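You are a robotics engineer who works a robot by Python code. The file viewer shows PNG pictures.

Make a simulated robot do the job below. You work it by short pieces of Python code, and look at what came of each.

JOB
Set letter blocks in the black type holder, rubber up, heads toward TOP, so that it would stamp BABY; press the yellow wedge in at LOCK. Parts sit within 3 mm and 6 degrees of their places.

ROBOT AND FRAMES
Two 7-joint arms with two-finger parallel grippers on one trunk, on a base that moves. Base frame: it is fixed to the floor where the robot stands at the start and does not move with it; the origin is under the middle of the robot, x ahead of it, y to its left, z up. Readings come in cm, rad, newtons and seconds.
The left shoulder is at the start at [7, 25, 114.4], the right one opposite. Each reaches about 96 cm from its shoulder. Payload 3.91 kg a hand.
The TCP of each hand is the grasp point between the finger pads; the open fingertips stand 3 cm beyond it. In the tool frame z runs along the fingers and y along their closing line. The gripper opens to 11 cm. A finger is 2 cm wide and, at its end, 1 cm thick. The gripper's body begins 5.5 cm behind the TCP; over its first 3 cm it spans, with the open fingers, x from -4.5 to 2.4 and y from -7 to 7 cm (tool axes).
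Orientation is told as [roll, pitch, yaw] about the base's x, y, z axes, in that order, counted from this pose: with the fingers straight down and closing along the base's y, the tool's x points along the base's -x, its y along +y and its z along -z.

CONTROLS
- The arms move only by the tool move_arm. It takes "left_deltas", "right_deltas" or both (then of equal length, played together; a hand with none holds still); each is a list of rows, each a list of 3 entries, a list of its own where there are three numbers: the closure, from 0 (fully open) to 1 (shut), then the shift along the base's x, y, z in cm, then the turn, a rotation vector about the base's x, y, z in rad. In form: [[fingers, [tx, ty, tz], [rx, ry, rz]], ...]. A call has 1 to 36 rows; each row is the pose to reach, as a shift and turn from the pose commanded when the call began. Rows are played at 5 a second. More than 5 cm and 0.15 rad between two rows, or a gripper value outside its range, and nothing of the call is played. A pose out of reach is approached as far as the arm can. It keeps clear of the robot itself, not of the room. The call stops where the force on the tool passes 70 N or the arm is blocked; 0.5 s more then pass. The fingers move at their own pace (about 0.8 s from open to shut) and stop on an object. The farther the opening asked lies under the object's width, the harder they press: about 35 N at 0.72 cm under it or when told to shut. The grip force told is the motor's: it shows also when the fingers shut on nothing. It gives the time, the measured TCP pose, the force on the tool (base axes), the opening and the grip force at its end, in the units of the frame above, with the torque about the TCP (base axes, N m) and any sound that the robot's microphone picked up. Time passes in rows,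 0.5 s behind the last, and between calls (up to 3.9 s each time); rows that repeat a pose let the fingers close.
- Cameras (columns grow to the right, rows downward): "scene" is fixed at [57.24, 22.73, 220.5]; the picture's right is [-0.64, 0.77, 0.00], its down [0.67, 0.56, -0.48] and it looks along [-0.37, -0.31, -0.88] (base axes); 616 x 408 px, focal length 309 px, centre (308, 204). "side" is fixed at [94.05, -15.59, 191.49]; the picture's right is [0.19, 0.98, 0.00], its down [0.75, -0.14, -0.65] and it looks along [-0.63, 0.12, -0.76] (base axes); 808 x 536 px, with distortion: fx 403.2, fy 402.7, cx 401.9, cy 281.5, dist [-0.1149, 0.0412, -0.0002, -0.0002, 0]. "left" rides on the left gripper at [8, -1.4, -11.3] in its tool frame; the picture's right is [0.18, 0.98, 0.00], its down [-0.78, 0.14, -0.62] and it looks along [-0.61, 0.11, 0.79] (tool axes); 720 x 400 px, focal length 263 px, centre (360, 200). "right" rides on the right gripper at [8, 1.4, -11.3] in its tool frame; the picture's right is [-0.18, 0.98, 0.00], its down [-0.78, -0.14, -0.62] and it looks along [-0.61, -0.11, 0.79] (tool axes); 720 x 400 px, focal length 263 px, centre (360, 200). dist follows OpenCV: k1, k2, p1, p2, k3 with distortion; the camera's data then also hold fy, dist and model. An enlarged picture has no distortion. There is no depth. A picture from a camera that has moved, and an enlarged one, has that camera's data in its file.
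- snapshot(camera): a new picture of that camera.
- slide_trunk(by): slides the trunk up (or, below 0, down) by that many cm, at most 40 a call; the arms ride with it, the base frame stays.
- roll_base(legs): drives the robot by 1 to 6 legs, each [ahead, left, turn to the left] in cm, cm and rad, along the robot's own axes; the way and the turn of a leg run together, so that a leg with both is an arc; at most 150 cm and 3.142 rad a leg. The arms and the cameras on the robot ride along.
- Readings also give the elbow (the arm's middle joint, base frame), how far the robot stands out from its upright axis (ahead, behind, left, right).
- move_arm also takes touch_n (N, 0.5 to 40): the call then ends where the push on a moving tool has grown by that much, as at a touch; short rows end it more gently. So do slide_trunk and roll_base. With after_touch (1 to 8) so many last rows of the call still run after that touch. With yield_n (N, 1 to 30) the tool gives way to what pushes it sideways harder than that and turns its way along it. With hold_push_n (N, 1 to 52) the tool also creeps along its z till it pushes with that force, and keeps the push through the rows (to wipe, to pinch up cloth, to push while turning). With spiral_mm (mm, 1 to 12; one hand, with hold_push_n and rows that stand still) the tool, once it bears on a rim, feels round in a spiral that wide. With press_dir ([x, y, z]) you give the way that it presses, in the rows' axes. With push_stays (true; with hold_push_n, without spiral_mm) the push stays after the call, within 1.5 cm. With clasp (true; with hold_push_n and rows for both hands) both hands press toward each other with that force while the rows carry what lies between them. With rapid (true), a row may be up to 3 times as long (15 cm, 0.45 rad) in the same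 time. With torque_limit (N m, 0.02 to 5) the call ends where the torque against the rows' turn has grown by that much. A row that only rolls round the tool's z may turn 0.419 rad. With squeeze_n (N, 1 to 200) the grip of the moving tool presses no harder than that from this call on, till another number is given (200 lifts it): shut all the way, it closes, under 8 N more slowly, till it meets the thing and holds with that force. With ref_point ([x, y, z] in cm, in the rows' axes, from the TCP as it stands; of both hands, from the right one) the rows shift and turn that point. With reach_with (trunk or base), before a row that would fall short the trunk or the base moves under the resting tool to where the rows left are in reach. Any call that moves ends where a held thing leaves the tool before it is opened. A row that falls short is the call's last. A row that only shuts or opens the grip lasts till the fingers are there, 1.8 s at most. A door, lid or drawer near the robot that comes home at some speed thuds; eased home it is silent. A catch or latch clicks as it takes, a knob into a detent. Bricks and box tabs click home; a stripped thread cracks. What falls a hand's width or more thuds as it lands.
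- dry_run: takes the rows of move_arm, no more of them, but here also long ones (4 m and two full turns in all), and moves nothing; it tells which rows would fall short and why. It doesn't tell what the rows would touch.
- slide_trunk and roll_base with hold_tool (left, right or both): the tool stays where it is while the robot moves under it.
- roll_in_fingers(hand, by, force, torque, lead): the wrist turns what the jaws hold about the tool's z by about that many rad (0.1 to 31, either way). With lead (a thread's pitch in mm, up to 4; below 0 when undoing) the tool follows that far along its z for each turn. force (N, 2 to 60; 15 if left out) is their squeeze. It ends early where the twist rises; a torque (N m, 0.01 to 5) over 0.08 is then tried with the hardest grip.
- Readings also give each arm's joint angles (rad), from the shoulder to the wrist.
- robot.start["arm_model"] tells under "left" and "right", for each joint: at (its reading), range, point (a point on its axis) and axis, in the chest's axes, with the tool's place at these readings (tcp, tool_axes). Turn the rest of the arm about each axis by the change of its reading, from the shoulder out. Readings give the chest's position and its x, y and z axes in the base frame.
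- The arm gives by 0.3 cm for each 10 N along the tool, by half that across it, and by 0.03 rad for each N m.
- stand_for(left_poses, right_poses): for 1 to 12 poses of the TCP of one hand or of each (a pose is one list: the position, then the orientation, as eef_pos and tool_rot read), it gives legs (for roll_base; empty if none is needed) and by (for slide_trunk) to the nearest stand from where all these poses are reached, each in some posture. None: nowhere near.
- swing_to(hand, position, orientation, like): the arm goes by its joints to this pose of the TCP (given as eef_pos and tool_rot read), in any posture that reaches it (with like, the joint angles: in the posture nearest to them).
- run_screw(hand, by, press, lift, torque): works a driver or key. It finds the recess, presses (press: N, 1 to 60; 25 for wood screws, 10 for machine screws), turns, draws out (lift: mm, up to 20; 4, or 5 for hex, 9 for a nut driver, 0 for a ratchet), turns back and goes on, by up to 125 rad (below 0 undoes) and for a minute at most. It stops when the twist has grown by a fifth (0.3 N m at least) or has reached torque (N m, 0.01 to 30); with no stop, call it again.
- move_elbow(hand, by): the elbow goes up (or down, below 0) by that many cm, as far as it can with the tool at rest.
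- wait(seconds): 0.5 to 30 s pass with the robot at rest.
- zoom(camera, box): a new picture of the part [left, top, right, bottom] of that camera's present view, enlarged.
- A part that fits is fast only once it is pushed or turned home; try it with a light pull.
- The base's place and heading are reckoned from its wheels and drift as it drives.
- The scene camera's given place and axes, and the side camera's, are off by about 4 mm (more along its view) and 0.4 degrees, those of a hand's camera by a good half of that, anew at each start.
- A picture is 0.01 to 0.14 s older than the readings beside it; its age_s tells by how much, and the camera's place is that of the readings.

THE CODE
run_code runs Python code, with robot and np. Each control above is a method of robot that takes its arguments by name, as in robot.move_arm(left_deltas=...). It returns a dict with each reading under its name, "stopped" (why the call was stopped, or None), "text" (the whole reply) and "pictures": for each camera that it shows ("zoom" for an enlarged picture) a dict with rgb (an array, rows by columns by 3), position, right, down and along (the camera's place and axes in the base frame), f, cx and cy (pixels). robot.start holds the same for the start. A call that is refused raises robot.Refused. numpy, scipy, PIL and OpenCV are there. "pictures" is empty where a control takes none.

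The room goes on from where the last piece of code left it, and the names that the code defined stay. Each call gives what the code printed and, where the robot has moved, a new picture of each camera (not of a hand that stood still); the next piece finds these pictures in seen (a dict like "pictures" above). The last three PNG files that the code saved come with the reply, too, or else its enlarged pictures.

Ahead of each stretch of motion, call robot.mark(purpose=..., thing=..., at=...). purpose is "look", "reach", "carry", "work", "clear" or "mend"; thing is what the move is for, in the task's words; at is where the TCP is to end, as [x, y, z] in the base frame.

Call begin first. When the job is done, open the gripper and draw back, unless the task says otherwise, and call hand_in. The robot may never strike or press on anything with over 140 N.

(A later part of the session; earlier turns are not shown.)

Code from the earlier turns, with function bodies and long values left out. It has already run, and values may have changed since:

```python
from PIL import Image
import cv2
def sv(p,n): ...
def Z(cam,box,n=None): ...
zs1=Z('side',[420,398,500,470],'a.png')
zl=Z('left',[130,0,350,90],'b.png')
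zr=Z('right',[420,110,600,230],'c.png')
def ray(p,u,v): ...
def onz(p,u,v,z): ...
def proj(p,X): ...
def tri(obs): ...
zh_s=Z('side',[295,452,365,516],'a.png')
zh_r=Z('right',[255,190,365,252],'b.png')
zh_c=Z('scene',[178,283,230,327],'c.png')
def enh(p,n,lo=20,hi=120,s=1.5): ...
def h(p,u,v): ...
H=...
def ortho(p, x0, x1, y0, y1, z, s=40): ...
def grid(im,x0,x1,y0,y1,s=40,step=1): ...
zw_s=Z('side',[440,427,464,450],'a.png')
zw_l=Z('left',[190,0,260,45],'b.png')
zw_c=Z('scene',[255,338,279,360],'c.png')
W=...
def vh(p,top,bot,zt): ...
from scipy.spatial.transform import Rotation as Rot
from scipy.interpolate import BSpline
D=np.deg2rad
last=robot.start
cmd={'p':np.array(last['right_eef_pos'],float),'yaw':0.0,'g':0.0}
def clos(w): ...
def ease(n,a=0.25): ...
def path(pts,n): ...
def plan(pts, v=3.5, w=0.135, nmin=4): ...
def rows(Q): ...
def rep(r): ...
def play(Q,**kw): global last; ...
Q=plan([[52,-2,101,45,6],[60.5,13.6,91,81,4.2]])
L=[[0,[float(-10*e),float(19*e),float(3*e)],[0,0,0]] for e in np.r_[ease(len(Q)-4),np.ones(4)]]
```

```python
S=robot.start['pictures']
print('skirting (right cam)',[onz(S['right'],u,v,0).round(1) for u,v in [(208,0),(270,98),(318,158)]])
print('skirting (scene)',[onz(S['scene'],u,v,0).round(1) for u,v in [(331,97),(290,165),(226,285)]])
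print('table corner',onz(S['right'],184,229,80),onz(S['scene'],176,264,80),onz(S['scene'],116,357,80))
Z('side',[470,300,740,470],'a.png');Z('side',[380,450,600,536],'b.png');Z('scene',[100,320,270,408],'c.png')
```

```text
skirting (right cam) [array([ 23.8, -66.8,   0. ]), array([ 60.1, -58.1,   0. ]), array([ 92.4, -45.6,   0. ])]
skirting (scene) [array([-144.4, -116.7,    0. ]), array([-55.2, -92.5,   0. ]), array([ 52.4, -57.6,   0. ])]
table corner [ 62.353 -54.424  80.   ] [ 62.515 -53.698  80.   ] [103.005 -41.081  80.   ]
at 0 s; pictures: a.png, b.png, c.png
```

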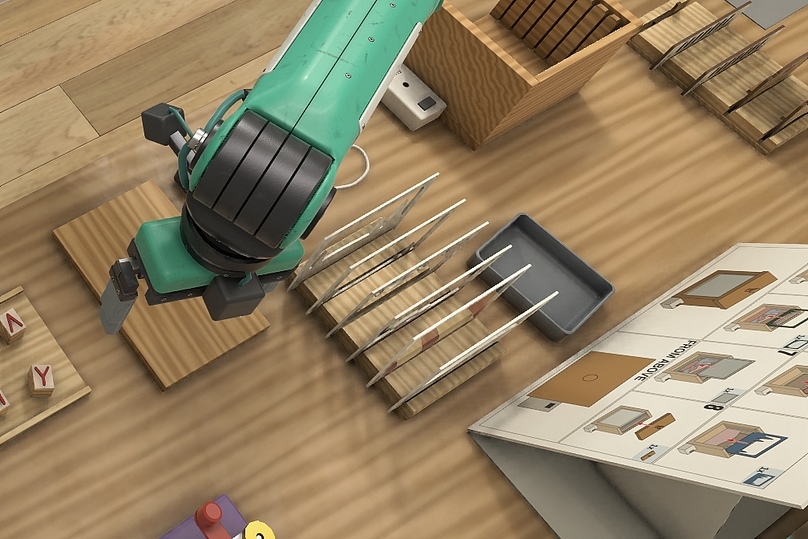

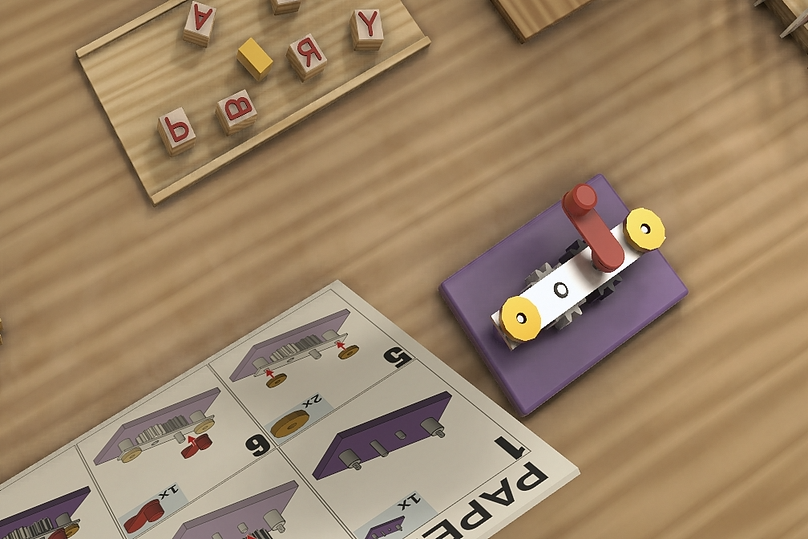

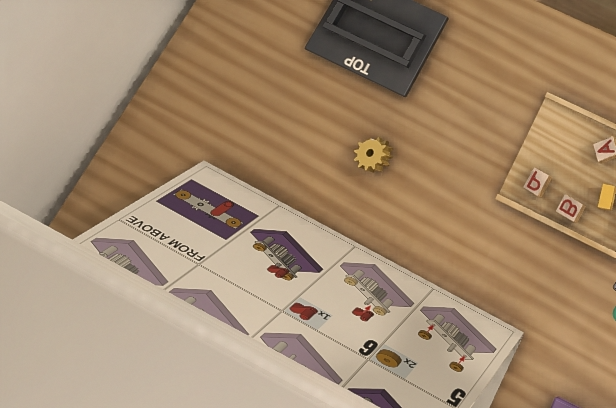

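```python
Q=plan([[52,-2,101,45,6],[60.6,13.6,89.5,81,4.0]],v=3.2)
L=[[0,[float(-12*e),float(19*e),float(4*e)],[0,0,0]] for e in np.r_[ease(len(Q)-5),np.ones(5)]]
print(len(Q),robot.dry_run(right_deltas=rows(Q),left_deltas=L)['text'])
robot.mark(purpose='reach',thing='letter block Y',at=[60.6,13.6,85.3])
r=play(Q,left_deltas=L);print(r['text'])
y1=Z('right',[290,120,440,240],'a.png')
y1w=robot.snapshot(camera='right')['pictures']['right']
```

```text
15 every row is in reach
t 4.2 stop None pos [60.42, 13.6, 89.62] rot [-0.06 -0.06 81.25] F [-0.2, -0.4, 0.6] M [-0.02, 0.0, 0.0] w 4.1 gf 0.1
time: 4.2
left_eef_pos: [51.85, 39.86, 111.28]
left_tool_rot: [-0.002, 0.003, -0.001]
left_force: [-1.3, 0.4, -0.5]
left_moment: [0.01, -0.01, 0.06]
left_width: 10.98
left_finger_force: 0.0
left_joint angles: [1.937, 1.178, -1.592, 1.854, -1.344, 1.834, -2.438]
left_elbow: [22.87, 61.24, 120.6]
right_eef_pos: [60.42, 13.6, 89.62]
right_tool_rot: [-0.001, -0.001, 1.418]
right_force: [-0.2, -0.4, 0.6]
right_moment: [-0.02, 0.0, 0.0]
right_width: 4.1
right_finger_force: 0.1
right_joint angles: [1.482, -0.045, -1.595, 1.21, 1.492, -1.515, -0.159]
right_elbow: [46.57, -21.4, 110.63]
left joints allow a turn about the tool's z of: [0.524, -5.411]
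right joints allow a turn about the tool's z of: [3.142, -2.793]
trunk travel left (down, up): [-57.9, 36.1]
robot x, y, heading: [-0.2, 0.3, 0.003]
stands out: [66.3, 29.0, 68.7, 31.0]
chest position: [0.46, 0.32, 114.37]
chest axes: [[1.0, 0.0, -0.0039], [0.0, 1.0, -0.002], [0.0039, 0.002, 1.0]]
at 4 s; pictures: scene, right, left, side, a.png
```

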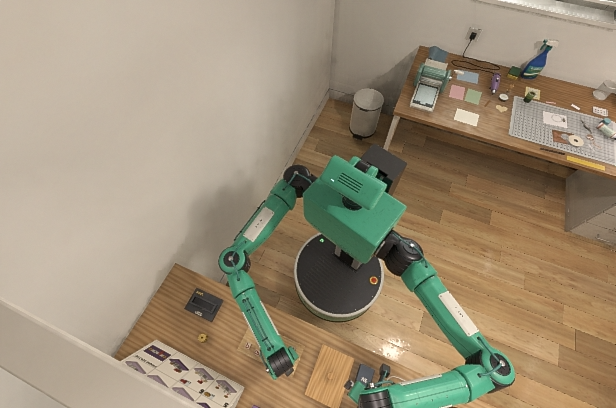

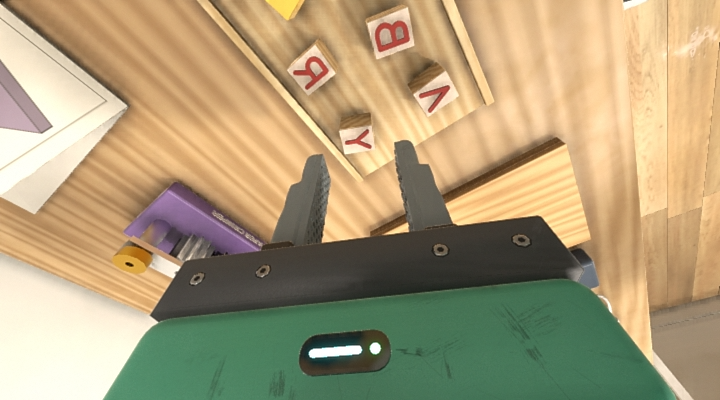

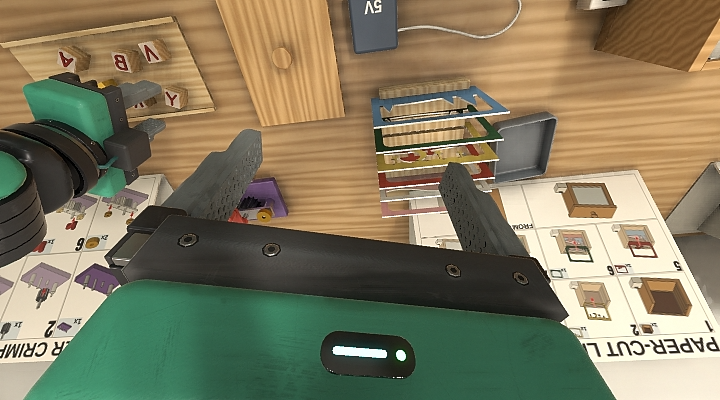

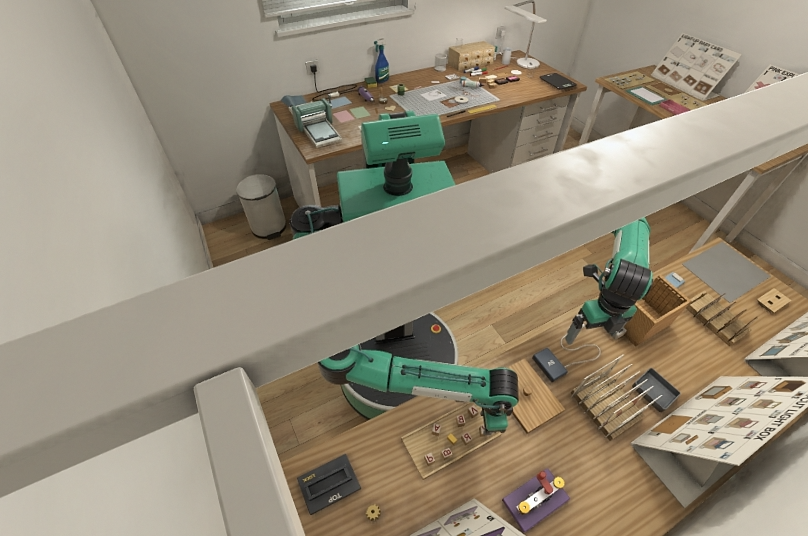

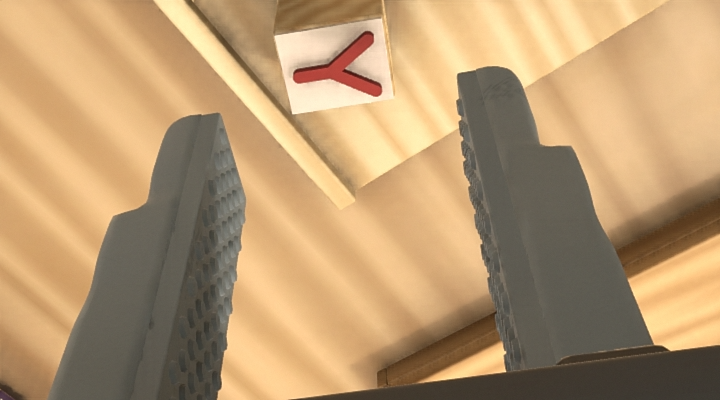

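```python
def Rtool(r): return Rot.from_euler('xyz',r['right_tool_rot']).as_matrix()@np.diag([-1,1,-1.])
def Zr(box,n=None):
    z=Z('right',box,n);z['tcp']=np.array(last['right_eef_pos'],float);z['R']=Rtool(last);z['w']=last['right_width'];return z
y2=Zr([300,100,430,190]);y3=Zr([250,0,470,125])
def big(p,n,s=2,pts=None):
    a=cv2.resize(p['rgb'],None,fx=s,fy=s,interpolation=cv2.INTER_CUBIC)
    if pts is not None:
        for u,v in proj(p,pts): cv2.circle(a,(int(round(u*s)),int(round(v*s))),3,(0,0,255),-1)
    Image.fromarray(a).save(n)
F=np.array([[x,y*y2['w']/2,z] for x in (-1,0,1) for y in (-1,1) for z in (3,2,0)])
big(y2,'a.png',pts=y2['tcp']+F@y2['R'].T);big(y3,'b.png')
print(y2['R'].T@(y2['position']-y2['tcp']))
```

```text
[  8.065   1.315 -11.379]
at 4 s; pictures: a.png, b.png
```

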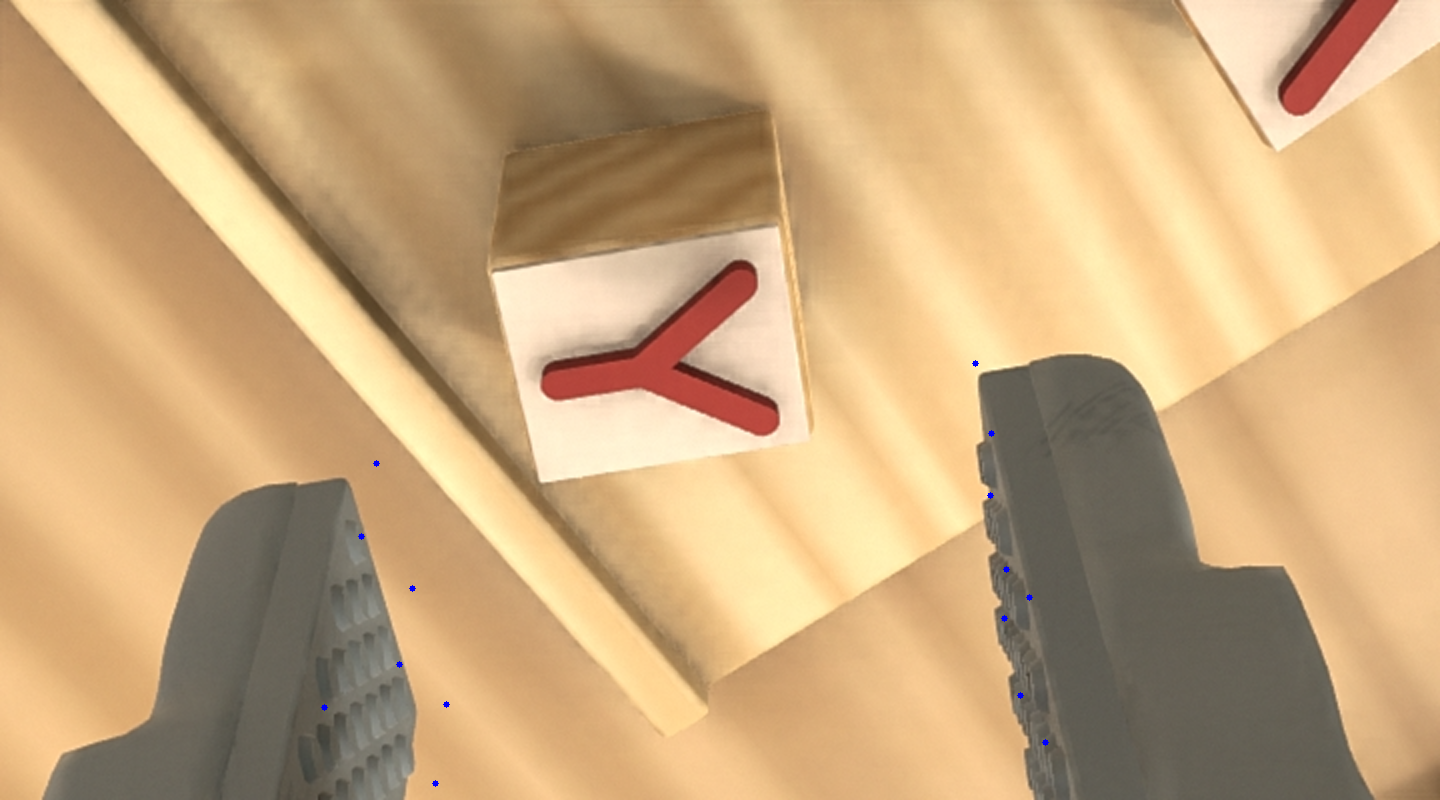

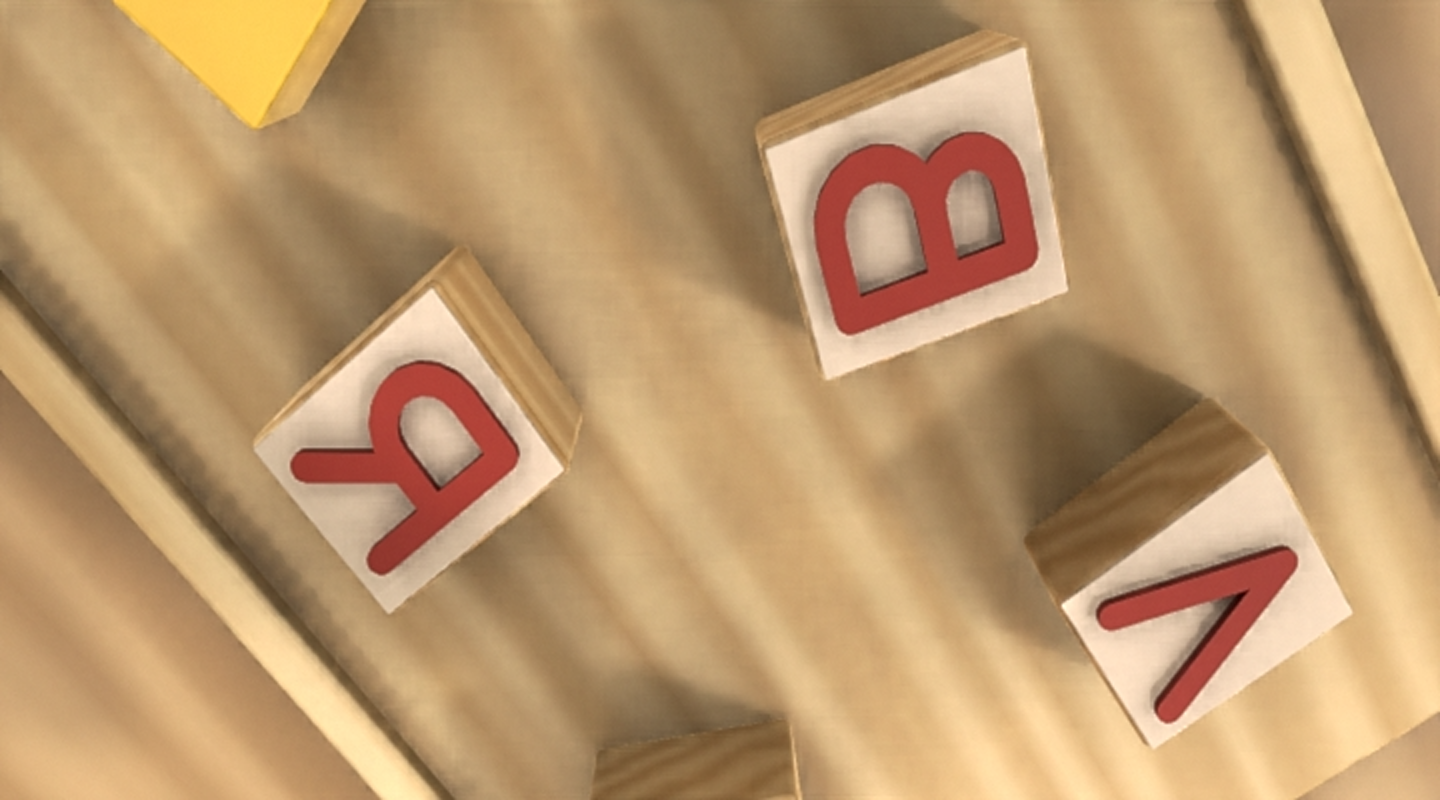

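```python
s=robot.snapshot(camera='right');print(s['text'],s.keys(),s['pictures']['right']['position'],r['pictures']['right']['position'] if 'right' in r['pictures'] else None)
Yc=[(493,272),(777,226),(809,440),(541,483)]
Bc=[(766,149),(1024,48),(1066,289),(828,379)]
Rc=[(256,446),(432,288),(565,469),(388,614)]
Vc=[(1061,604),(1267,451),(1353,612),(1154,747)]
for a,b in zip(Yc,[(480,255),(500,214),(540,216),(520,254)]): print(tri([h(y2,*a),(zr,*b)]))
def rect(p,C,z,s=2):
    P=np.array([onz(p,u/s,v/s,z) for u,v in C]);e=np.roll(P,-1,0)-P
    return P.mean(0).round(2),np.linalg.norm(e,axis=1).round(3),np.rad2deg(np.arctan2(e[:,1],e[:,0])).round(1)
for z in (83.0,83.3,83.6):
    print(rect(y2,Yc,z));print(rect(y3,Bc,z));print(rect(y3,Rc,z));print(rect(y3,Vc,z))
print(vh(y2,(489/2,268/2),(506/2,154/2),83.2),vh(y2,(782/2,222/2),(772/2,110/2),83.2))
def totool(p,X): return (X-p['tcp'])@p['R']
for uv in [(346,478),(980,374)]:
    print(totool(y2,onz(y2,uv[0]/2,uv[1]/2,y2['tcp'][2]-3)))
y4=Z('left',[100,40,220,150],'a.png');y5=Z('side',[465,405,515,445],'b.png')
```

```text
taken dict_keys(['stopped', 'text', 'taken', 'pictures']) [ 57.88   5.82 100.99] None
(array([61.88, 12.75, 82.76]), array([0.01, 0.01]))
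(array([59.57, 13.14, 82.7 ]), array([0.02, 0.02]))
(array([59.88, 14.93, 82.9 ]), array([0.06, 0.06]))
(array([62.23, 14.71, 82.69]), array([0.01, 0.01]))
(array([60.84, 13.81, 83.  ]), array([2.321, 1.916, 2.326, 1.937]), array([170.5,  80.5,  -9. , -99.6]))
(array([56.78,  8.19, 83.  ]), array([2.328, 1.901, 2.304, 1.933]), array([179. ,  89. ,  -0.2, -90.3]))
(array([62.03,  8.47, 83.  ]), array([2.295, 1.927, 2.361, 1.933]), array([-163.3,  107.4,   16.8,  -74.6]))
(array([54.86, 12.45, 83.  ]), array([2.338, 1.939, 2.32 , 1.921]), array([-160.9,  108.9,   18.7,  -70.6]))
(array([60.79, 13.67, 83.3 ]), array([2.282, 1.884, 2.287, 1.904]), array([170.5,  80.5,  -9. , -99.6]))
(array([56.8 ,  8.15, 83.3 ]), array([2.289, 1.869, 2.266, 1.901]), array([179. ,  89. ,  -0.2, -90.3]))
(array([61.96,  8.43, 83.3 ]), array([2.257, 1.895, 2.321, 1.901]), array([-163.3,  107.4,   16.8,  -74.6]))
(array([54.91, 12.34, 83.3 ]), array([2.299, 1.907, 2.281, 1.889]), array([-160.9,  108.9,   18.7,  -70.6]))
(array([60.74, 13.54, 83.6 ]), array([2.243, 1.852, 2.248, 1.872]), array([170.5,  80.5,  -9. , -99.6]))
(array([56.82,  8.11, 83.6 ]), array([2.25 , 1.838, 2.228, 1.869]), array([179. ,  89. ,  -0.2, -90.3]))
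(array([61.89,  8.38, 83.6 ]), array([2.219, 1.863, 2.282, 1.869]), array([-163.3,  107.4,   16.8,  -74.6]))
(array([54.96, 12.23, 83.6 ]), array([2.26 , 1.875, 2.242, 1.857]), array([-160.9,  108.9,   18.7,  -70.6]))
(array([61.8 , 12.55, 83.2 ]), array([61.81, 12.54, 80.74])) (array([59.47, 12.95, 83.2 ]), array([59.47, 12.95, 80.71]))
[ 0.927 -2.284  3.001]
[0.916 2.07  2.997]
at 4 s; pictures: a.png, b.png
```

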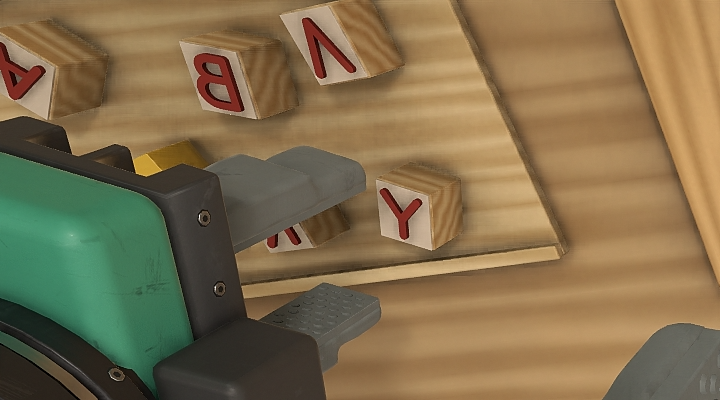

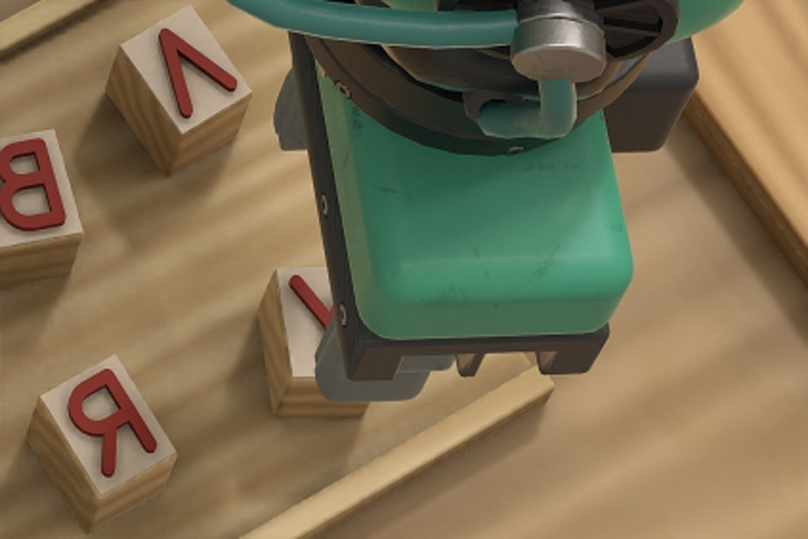

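```python
from scipy.optimize import least_squares
OBS=[]  # (cam, posekey, pic, name, u, v)
def add(cam,key,p,pre,pts,s=1):
    for i,q in enumerate(pts):
        if q is not None: OBS.append((cam,key,p,pre+str(i),q[0]/s,q[1]/s))
# order as Yc, Bc, Rc, Vc
add('right','r1',y2,'Y',Yc,2);add('right','r1',y3,'B',Bc,2);add('right','r1',y3,'R',Rc,2);add('right','r1',y3,'V',Vc,2)
add('right','r0',zr,'Y',[(480,255),(500,214),(540,216),(520,254)])
add('right','r0',zr,'B',[(381,205),(387,166),(432,159),(422,201)])
add('right','r0',zr,'V',[(496,160),(488,120),(536,102),(540,144)])
add('side',None,zs1,'Y',[(553,263),(545,203),(595,202),(604,262)])
add('side',None,zs1,'B',[(386,192),(374,134),(422,125),(437,183)])
add('side',None,zw_s,'R',[(612,335),(544,222),(628,175),(697,286)])
add('side',None,y5,'V',[(178,139),(121,47),(193,6),(252,96)])
add('left','l0',zl,'Y',[(533,135),(546,61),(601,82),(586,155)])
add('left','l0',zl,'R',[(399,159),(375,83),(429,75),(451,151)])
add('left','l1',y4,'Y',[(382,236),(376,179),(425,194),(432,251)])
add('left','l1',y4,'B',[(203,114),(179,42),(237,45),(259,118)])
add('scene',None,zw_c,'B',[(488,175),(551,100),(602,148),(541,226)])
add('scene',None,zw_c,'R',[(360,378),(401,283),(470,316),None])
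add('side',None,zw_s,'W',[(335,240),(387,191),(477,288),(426,338)])
add('left','l0',zw_l,'W',[(200,118),(292,70),(412,288),(324,330)])
add('scene',None,zw_c,'W',[(299,157),(351,167),(330,271),(277,261)])
add('side',None,zs1,'P',[(195,401),(222,460),(176,484)]);add('left','l0',zl,'P',[(112,123),(144,197),(93,200)]);add('right','r0',zr,'P',[(173,333),(181,360),(147,371)])
for k,v in H.items():
    if 'plate' in k or 'base' in k: continue
    for p,u,vv in v: OBS.append(({id(zh_s):'side',id(zh_r):'right',id(zh_c):'scene'}[id(p)],'r0' if p is zh_r else None,p,k,u,vv))
def camM(p):
    M=np.stack([p['right'],p['down'],p['along']],1);U,_,Vt=np.linalg.svd(M);return U@Vt
def corr(p,c,k=None):
    M=camM(p);o=np.array(p['position'])+M@c[:3];M=M@Rot.from_rotvec(c[3:6]).as_matrix()
    if k is not None: o=o+k[:3];M=Rot.from_rotvec(k[3:]).as_matrix()@M
    q=dict(p);q.update(position=o,right=M[:,0],down=M[:,1],along=M[:,2]);return q
MC=y2['R'].T@camM(y2);print(MC)
def BA(verbose=True):
    global CAL,PTS,KEY
    cams=['right','left','side','scene'];keys=sorted({o[1] for o in OBS if o[1]})
    names=[n for n in sorted({o[3] for o in OBS}) if sum(o[3]==n for o in OBS)>1]
    X0=np.array([tri([(o[2],o[4],o[5]) for o in OBS if o[3]==n])[0] for n in names])
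    groups={}
    for o in OBS:
        if o[3] in names: groups.setdefault(id(o[2]),[]).append(o)
    sig=np.r_[[.15]*3+[.0025]*3,[.15]*3+[.0025]*3,[.3,.3,.6]+[.005]*3,[.3,.3,.6]+[.005]*3,([.05]*3+[.001]*3)*len(keys)]
    n0=len(sig)
    def f(x):
        c=(x[:n0]*sig).reshape(-1,6);X=x[n0:].reshape(-1,3);res=[x[:n0]]
        for g in groups.values():
            q=corr(g[0][2],c[cams.index(g[0][0])],c[4+keys.index(g[0][1])] if g[0][1] else None)
            Xi=X[[names.index(o[3]) for o in g]]
            sp=np.maximum(1.2,0.015*q['f']/((Xi-q['position'])@q['along']))
            res.append(((proj(q,Xi)-np.array([o[4:6] for o in g]))/sp[:,None]).ravel())
        return np.concatenate(res)
    s=least_squares(f,np.r_[np.zeros(n0),X0.ravel()],loss='soft_l1',f_scale=2)
    c=(s.x[:n0]*sig).reshape(-1,6);CAL=dict(zip(cams,c));KEY=dict(zip(keys,c[4:]));PTS=dict(zip(names,s.x[n0:].reshape(-1,3)))
    sd=np.sqrt(np.diag(np.linalg.inv(s.jac.T@s.jac)))
    if verbose:
        print('rms',np.sqrt(np.mean(s.fun[n0:]**2)),'max',np.abs(s.fun[n0:]).max());print(c);print('sd right',sd[:6]*sig[:6],'sd pt',sd[n0:n0+3])
BA()
for k,v in PTS.items(): print(k,v)
```

```text
[[-0.18  -0.775 -0.606]
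 [ 0.984 -0.142 -0.111]
 [-0.    -0.616  0.788]]
rms 0.8641594266845669 max 5.572508612693431
[[ 0.029  0.032 -0.007 -0.002  0.003  0.001]
 [ 0.037  0.022  0.028  0.    -0.     0.001]
 [ 0.161  0.063 -0.161 -0.002 -0.001 -0.001]
 [-0.012  0.016  0.214 -0.001 -0.001  0.002]
 [-0.021  0.008 -0.013  0.     0.    -0.   ]
 [ 0.024 -0.003  0.012 -0.    -0.     0.   ]
 [ 0.005 -0.008  0.025  0.    -0.    -0.   ]
 [-0.011 -0.    -0.022 -0.     0.     0.   ]]
sd right [0.095 0.103 0.102 0.002 0.002 0.002] sd pt [0.085 0.075 0.16 ]
B0 [57.868  7.249 83.404]
B1 [55.591  7.277 83.433]
B2 [55.592  9.134 83.384]
B3 [57.869  9.131 83.377]
K top [ 65.023 -35.588  81.524]
L corner [ 63.38  -32.837  81.503]
P0 [63.942 -1.908 83.377]
P1 [66.144 -1.398 83.313]
P2 [66.601 -3.231 83.343]
R0 [63.247  7.92  83.32 ]
R1 [61.054  7.258 83.414]
R2 [60.495  9.069 83.377]
R3 [62.697  9.735 83.375]
V0 [56.24  11.857 83.339]
V1 [54.065 11.131 83.363]
V2 [53.47  12.923 83.414]
V3 [55.641 13.638 83.399]
W0 [60.644  3.32  83.392]
W1 [59.95   4.507 83.412]
W2 [62.008  5.694 83.455]
W3 [62.691  4.515 83.417]
Y0 [61.658 12.592 83.389]
Y1 [59.408 12.967 83.378]
Y2 [59.704 14.793 83.442]
Y3 [61.962 14.464 83.397]
far-left inner [ 65.999 -24.242  82.61 ]
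far-left outer [ 66.381 -23.198  82.587]
far-right inner [ 68.879 -33.698  82.368]
near-left inner [ 63.564 -24.991  82.584]
near-left top outer [ 62.673 -24.345  82.564]
near-right inner [ 66.473 -34.378  82.561]
near-right outer [ 66.069 -35.479  82.525]
at 4 s; pictures: none, as the robot has not moved
```

```python
CT=np.array([8.0,1.4,-11.33])
def pose_from(p):
    R=camM(p)@MC.T;return np.array(p['position'])-R@CT,R
def Zr(box,n=None):
    z=Z('right',box,n);z['tcp'],z['R']=pose_from(z);z['w']=last['right_width'];return z
def C(p): return corr(p,CAL['right'])
def sync():
    p=robot.snapshot(camera='right')['pictures']['right'];t,R=pose_from(p)
    e=np.rad2deg(Rot.from_matrix(R@np.diag([-1,1,-1.])).as_euler('xyz'))
    print('sync',t,e,'was',cmd['p'],cmd['yaw'])
    cmd['p']=t;cmd['yaw']+=(e[2]-cmd['yaw']+180)%360-180
sync()
print(rect(C(y2),Yc,83.3))
robot.mark(purpose='reach',thing='letter block Y',at=[60.73,13.85,85.35])
T=[60.73,13.85,85.35,80.7]
Q=plan([[T[0],T[1],87.5,T[3],4.0],T+[4.0]],v=1.3)
Q=np.vstack([Q,[T+[0]]])
r=play(Q,squeeze_n=20)
yg=Zr([300,110,430,200]);big(yg,'a.png')
y6=Z('left',[120,60,210,130],'b.png')
```

```text
sync [60.494 13.523 89.669] [-0.057 -0.057 81.245] was [60.6 13.6 89.5] 80.99999999999999
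(array([60.73, 13.76, 83.3 ]), array([2.286, 1.89 , 2.291, 1.91 ]), array([170.5,  80.6,  -9. , -99.6]))
t 7.1 stop None pos [60.77, 13.81, 85.21] rot [ 0.11  0.17 80.67] F [0.4, 0.5, 0.0] M [0.03, -0.03, -0.01] w 0.0 gf 7.7
at 7 s; pictures: scene, right, side, a.png, b.png
```

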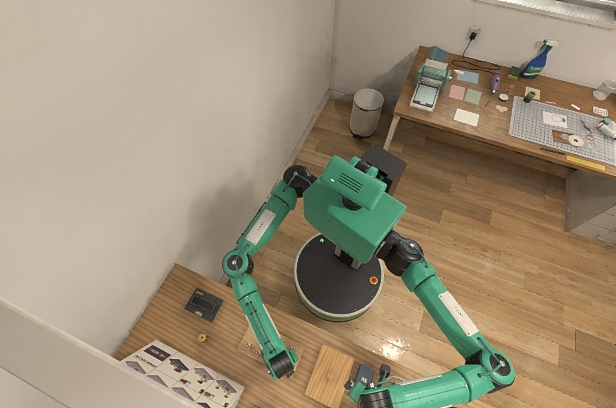

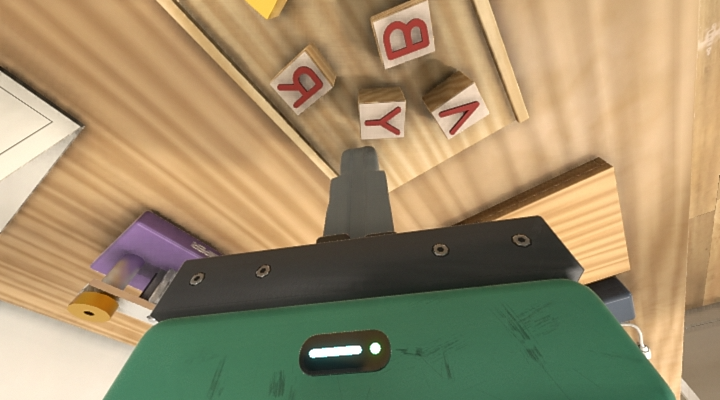

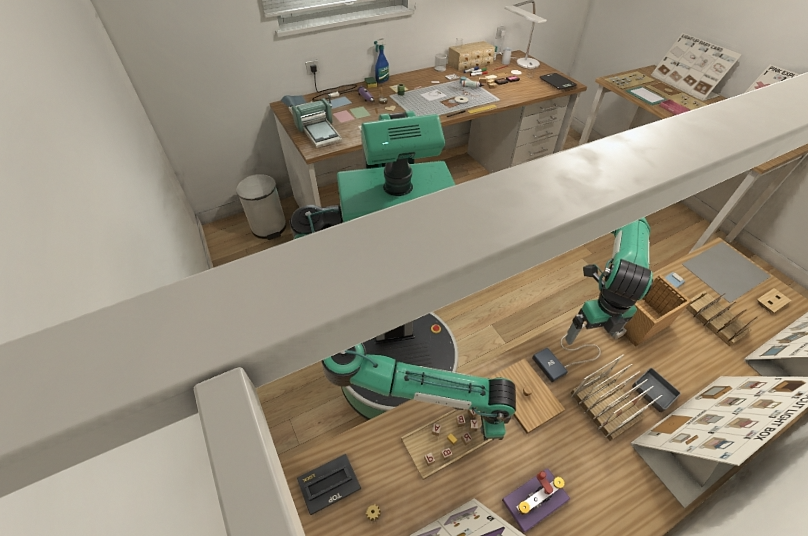

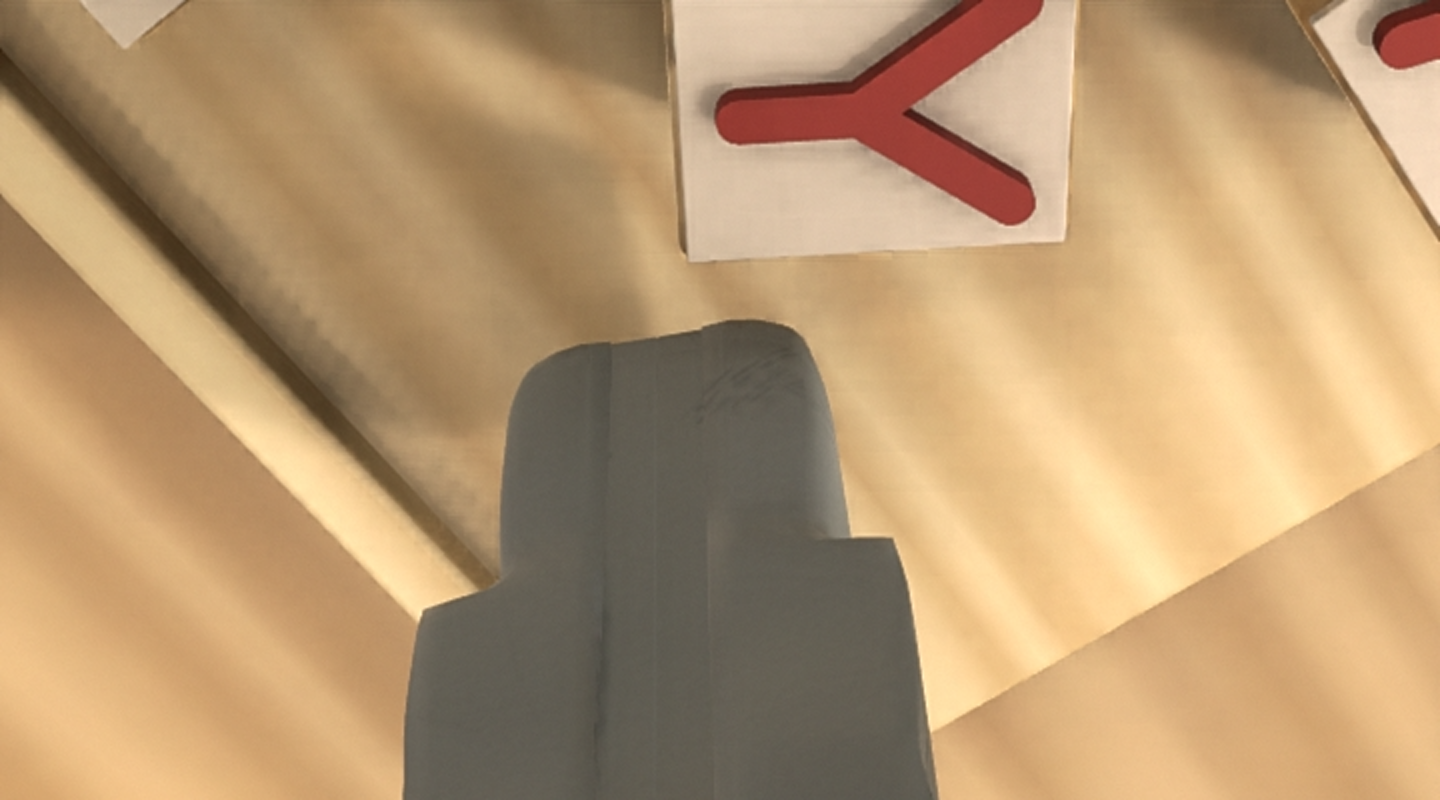

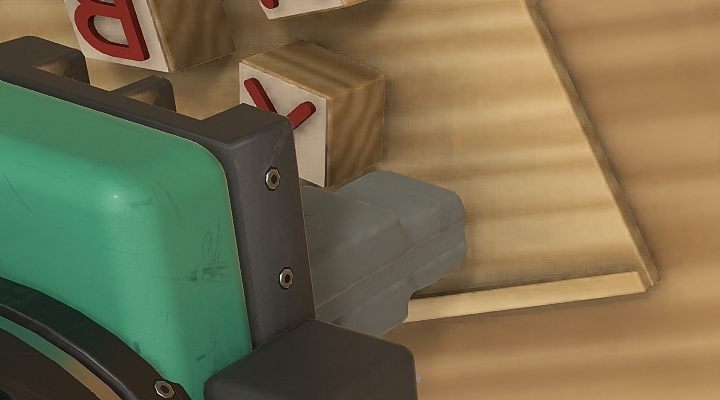

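```python
print(r['text'])
g1=Zr([255,0,505,145]);big(g1,'a.png')
g2=Z('left',[110,35,220,125]);big(g2,'b.png')
g3=Z('side',[455,403,505,445]);big(g3,'c.png',1.5)
print(g1['tcp'])
```

```text
time: 7.1
left_eef_pos: [51.87, 39.86, 111.27]
left_tool_rot: [-0.002, 0.003, -0.001]
left_force: [0.1, -0.5, -0.3]
left_moment: [0.02, 0.03, -0.04]
left_width: 10.98
left_finger_force: 0.1
left_joint angles: [1.939, 1.178, -1.592, 1.852, -1.344, 1.836, -2.438]
left_elbow: [23.13, 61.47, 120.64]
right_eef_pos: [60.77, 13.81, 85.21]
right_tool_rot: [0.002, 0.003, 1.408]
right_force: [0.4, 0.5, 0.0]
right_moment: [0.03, -0.03, -0.01]
right_width: 0.0
right_finger_force: 7.7
right_joint angles: [1.429, -0.066, -1.635, 1.159, 1.461, -1.463, -0.173]
right_elbow: [46.26, -20.52, 108.49]
right joints allow a turn about the tool's z of: [3.142, -2.793]
trunk travel left (down, up): [-57.9, 36.1]
robot x, y, heading: [-0.2, 0.3, 0.003]
stands out: [66.7, 29.0, 68.7, 31.1]
chest position: [0.52, 0.28, 114.32]
chest axes: [[1.0, 0.0, -0.004], [0.0, 1.0, -0.0021], [0.004, 0.0021, 1.0]]
[60.736 13.793 85.109]
at 7 s; pictures: a.png, b.png, c.png
```

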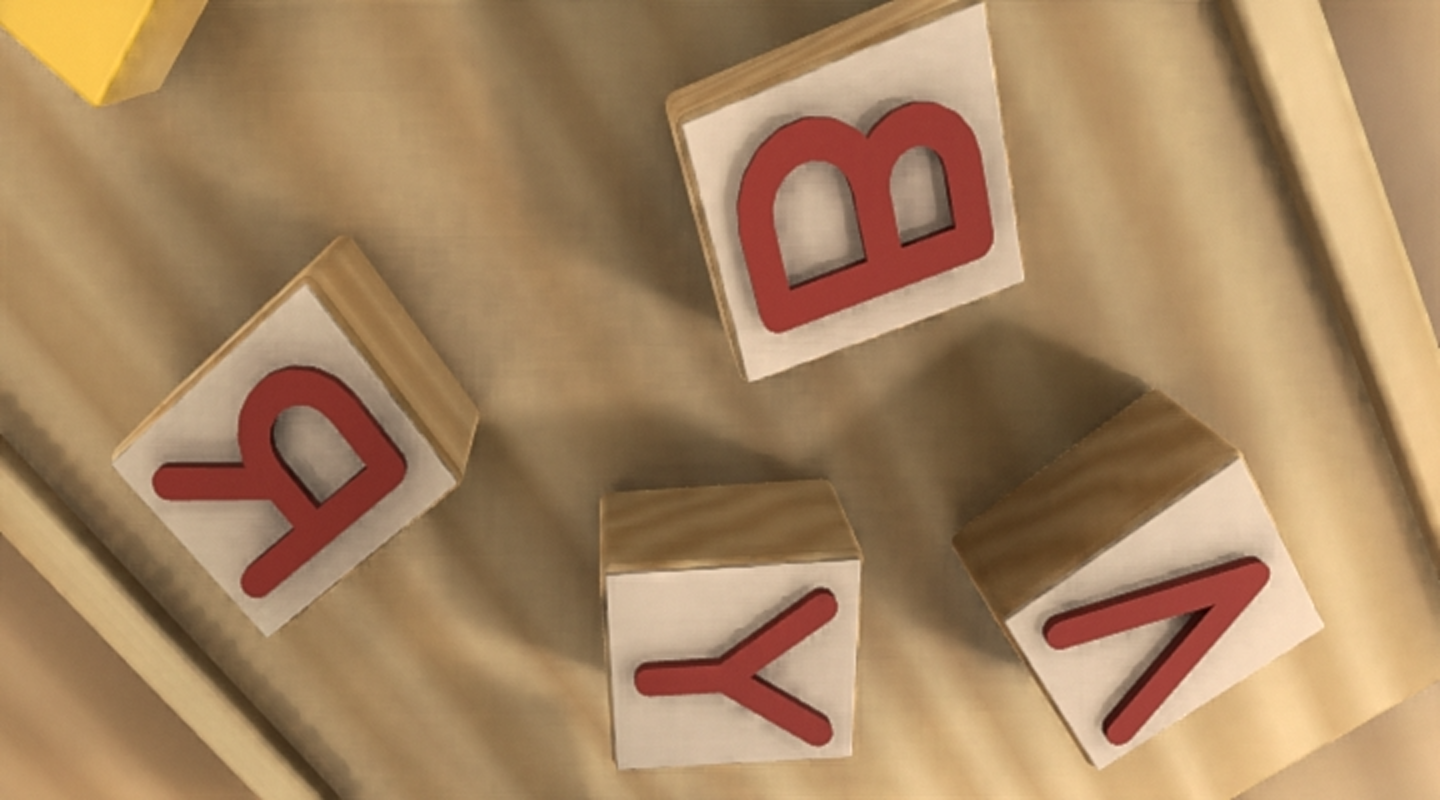

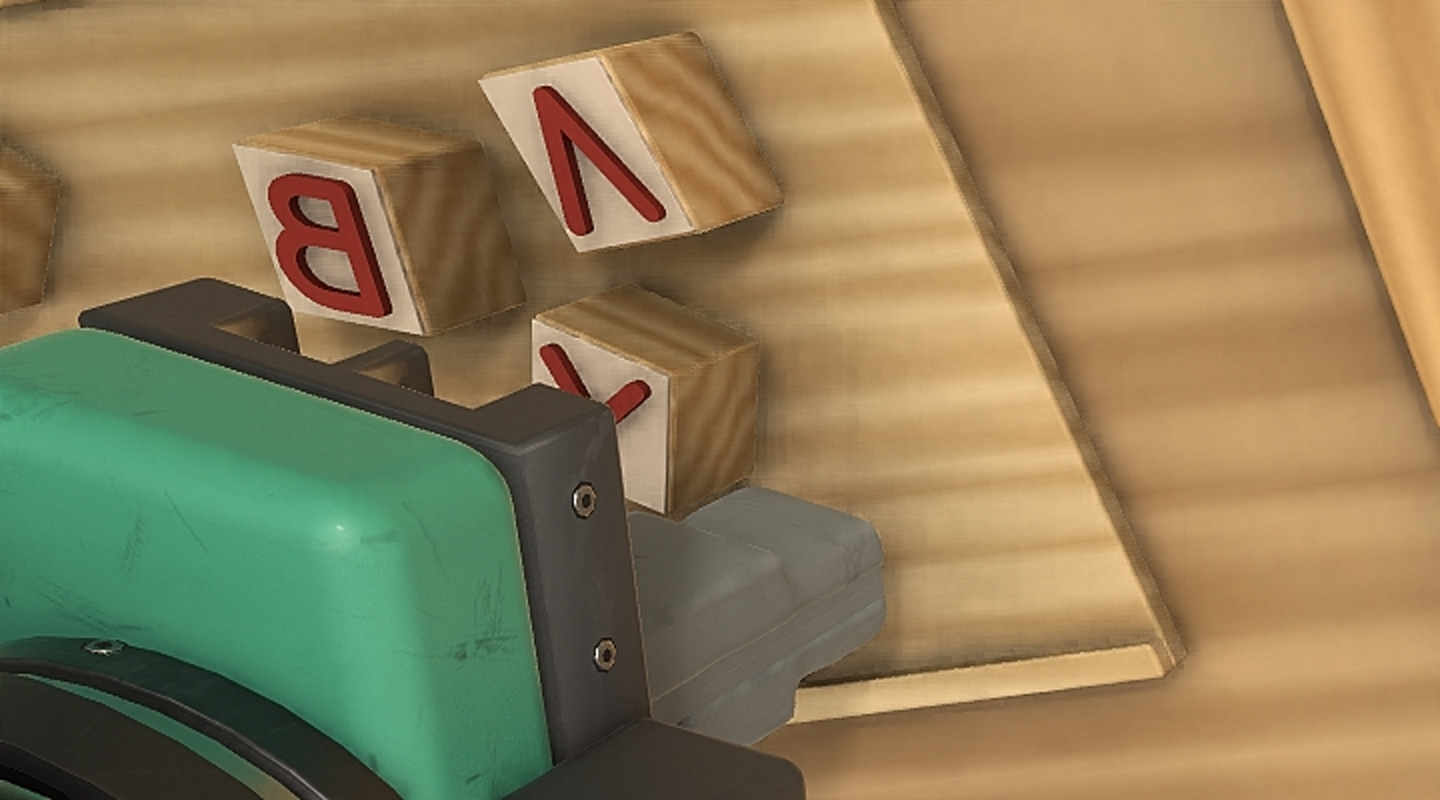

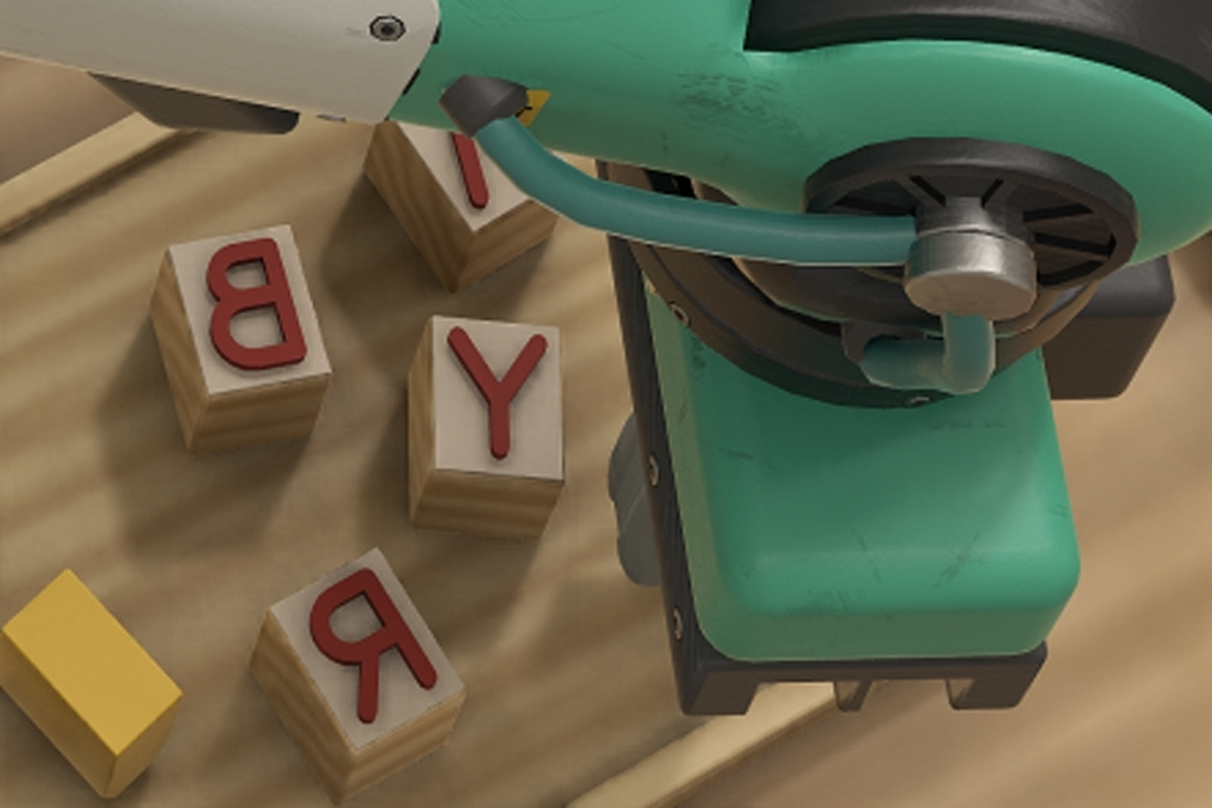

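```python
add('right','r2',g1,'B',[(682,124),(984,2),(1024,280),(751,381)],2)
add('right','r2',g1,'R',[(113,462),(307,285),(457,484),(266,636)],2)
add('right','r2',g1,'V',[(1005,624),(1239,458),(1325,626),(1100,769)],2)
Yn=[(607,574),(860,559),(851,756),(617,769)]
add('right','r2',g1,'Yn',Yn,2)
add('right','r2',g1,'W',[None,None,(101,107)],2);add('right','r1',y3,'W',[None,None,(258,129)],2)
add('left','l2',g2,'B',[None,(232,145),(371,170),(423,334)],2)
add('left','l2',g2,'V',[(579,252),(477,79),(597,57),(693,231)],2)
add('left','l2',g2,'Yn',[None,(532,320),(667,377),(666,515)],2)
add('side',None,g3,'Yn',[(435,469),(433,316),(559,327),(562,479)],1.5)
BA()
for k,v in PTS.items():
    if k[0] in 'BRVY': print(k,v)
print('right only',tri([h(C(g1),1325,626),h(C(y3),1353,612)]),tri([h(C(g1),113,462),h(C(y3),256,446)]))
for z in (83,83.3): print(rect(C(g1),Yn,z),rect(C(g1),[(682,124),(984,2),(1024,280),(751,381)],z))
G2=corr(g2,CAL['left'],KEY['l2'])
F=np.array([[x,y,z] for x in (-1,1) for y in (-1,0,1) for z in (3,0)])
big(G2,'a.png',pts=g1['tcp']+F@g1['R'].T)
big(C(yg),'b.png',pts=g1['tcp']+F@g1['R'].T)
F=np.array([[x,y*2.05,z] for x in (-1,1) for y in (-1,1) for z in (3,2,0)])
big(corr(y4,CAL['left'],KEY['l1']),'c.png',pts=pose_from(y2)[0]+F@y2['R'].T)
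```

```text
rms 0.8202167642918713 max 5.580778055562519
[[-0.022  0.078 -0.013 -0.     0.003  0.   ]
 [ 0.052  0.011  0.088 -0.001 -0.     0.002]
 [ 0.155  0.083 -0.351 -0.002 -0.001 -0.002]
 [ 0.021 -0.004 -0.01  -0.    -0.001  0.002]
 [-0.033  0.003 -0.014  0.     0.001 -0.   ]
 [ 0.016  0.001  0.011 -0.    -0.     0.   ]
 [ 0.022  0.003 -0.004  0.    -0.     0.   ]
 [ 0.002 -0.016  0.016  0.    -0.    -0.   ]
 [-0.036  0.002 -0.085 -0.     0.     0.001]
 [ 0.023  0.003  0.067  0.    -0.     0.   ]]
sd right [0.091 0.101 0.103 0.002 0.002 0.002] sd pt [0.081 0.071 0.153]
B0 [57.895  7.248 83.291]
B1 [55.606  7.275 83.319]
B2 [55.613  9.15  83.28 ]
B3 [57.895  9.139 83.28 ]
R0 [63.287  7.927 83.221]
R1 [61.084  7.263 83.293]
R2 [60.529  9.076 83.28 ]
R3 [62.737  9.738 83.271]
V0 [56.254 11.872 83.287]
V1 [54.085 11.125 83.295]
V2 [53.468 12.92  83.3  ]
V3 [55.637 13.653 83.289]
Y0 [61.689 12.608 83.292]
Y1 [59.434 12.985 83.279]
Y2 [59.729 14.815 83.343]
Y3 [61.992 14.484 83.302]
Yn0 [59.564 10.252 83.279]
Yn1 [57.372 10.881 83.315]
Yn2 [57.886 12.698 83.315]
Yn3 [60.09  12.065 83.303]
right only (array([53.36, 13.07, 82.94]), array([0.04, 0.04])) (array([63.71,  8.07, 82.  ]), array([0., 0.]))
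(array([58.72, 11.55, 83.  ]), array([2.315, 1.925, 2.331, 1.927]), array([ 163.9,   74. ,  -16.1, -106.5])) (array([56.7 ,  8.24, 83.  ]), array([2.343, 1.916, 2.318, 1.927]), array([179.3,  89.3,  -0.4, -90. ]))
(array([58.71, 11.43, 83.3 ]), array([2.264, 1.882, 2.279, 1.884]), array([ 163.9,   74. ,  -16.1, -106.5])) (array([56.73,  8.19, 83.3 ]), array([2.291, 1.874, 2.266, 1.884]), array([179.3,  89.3,  -0.4, -90. ]))
at 7 s; pictures: a.png, b.png, c.png
```

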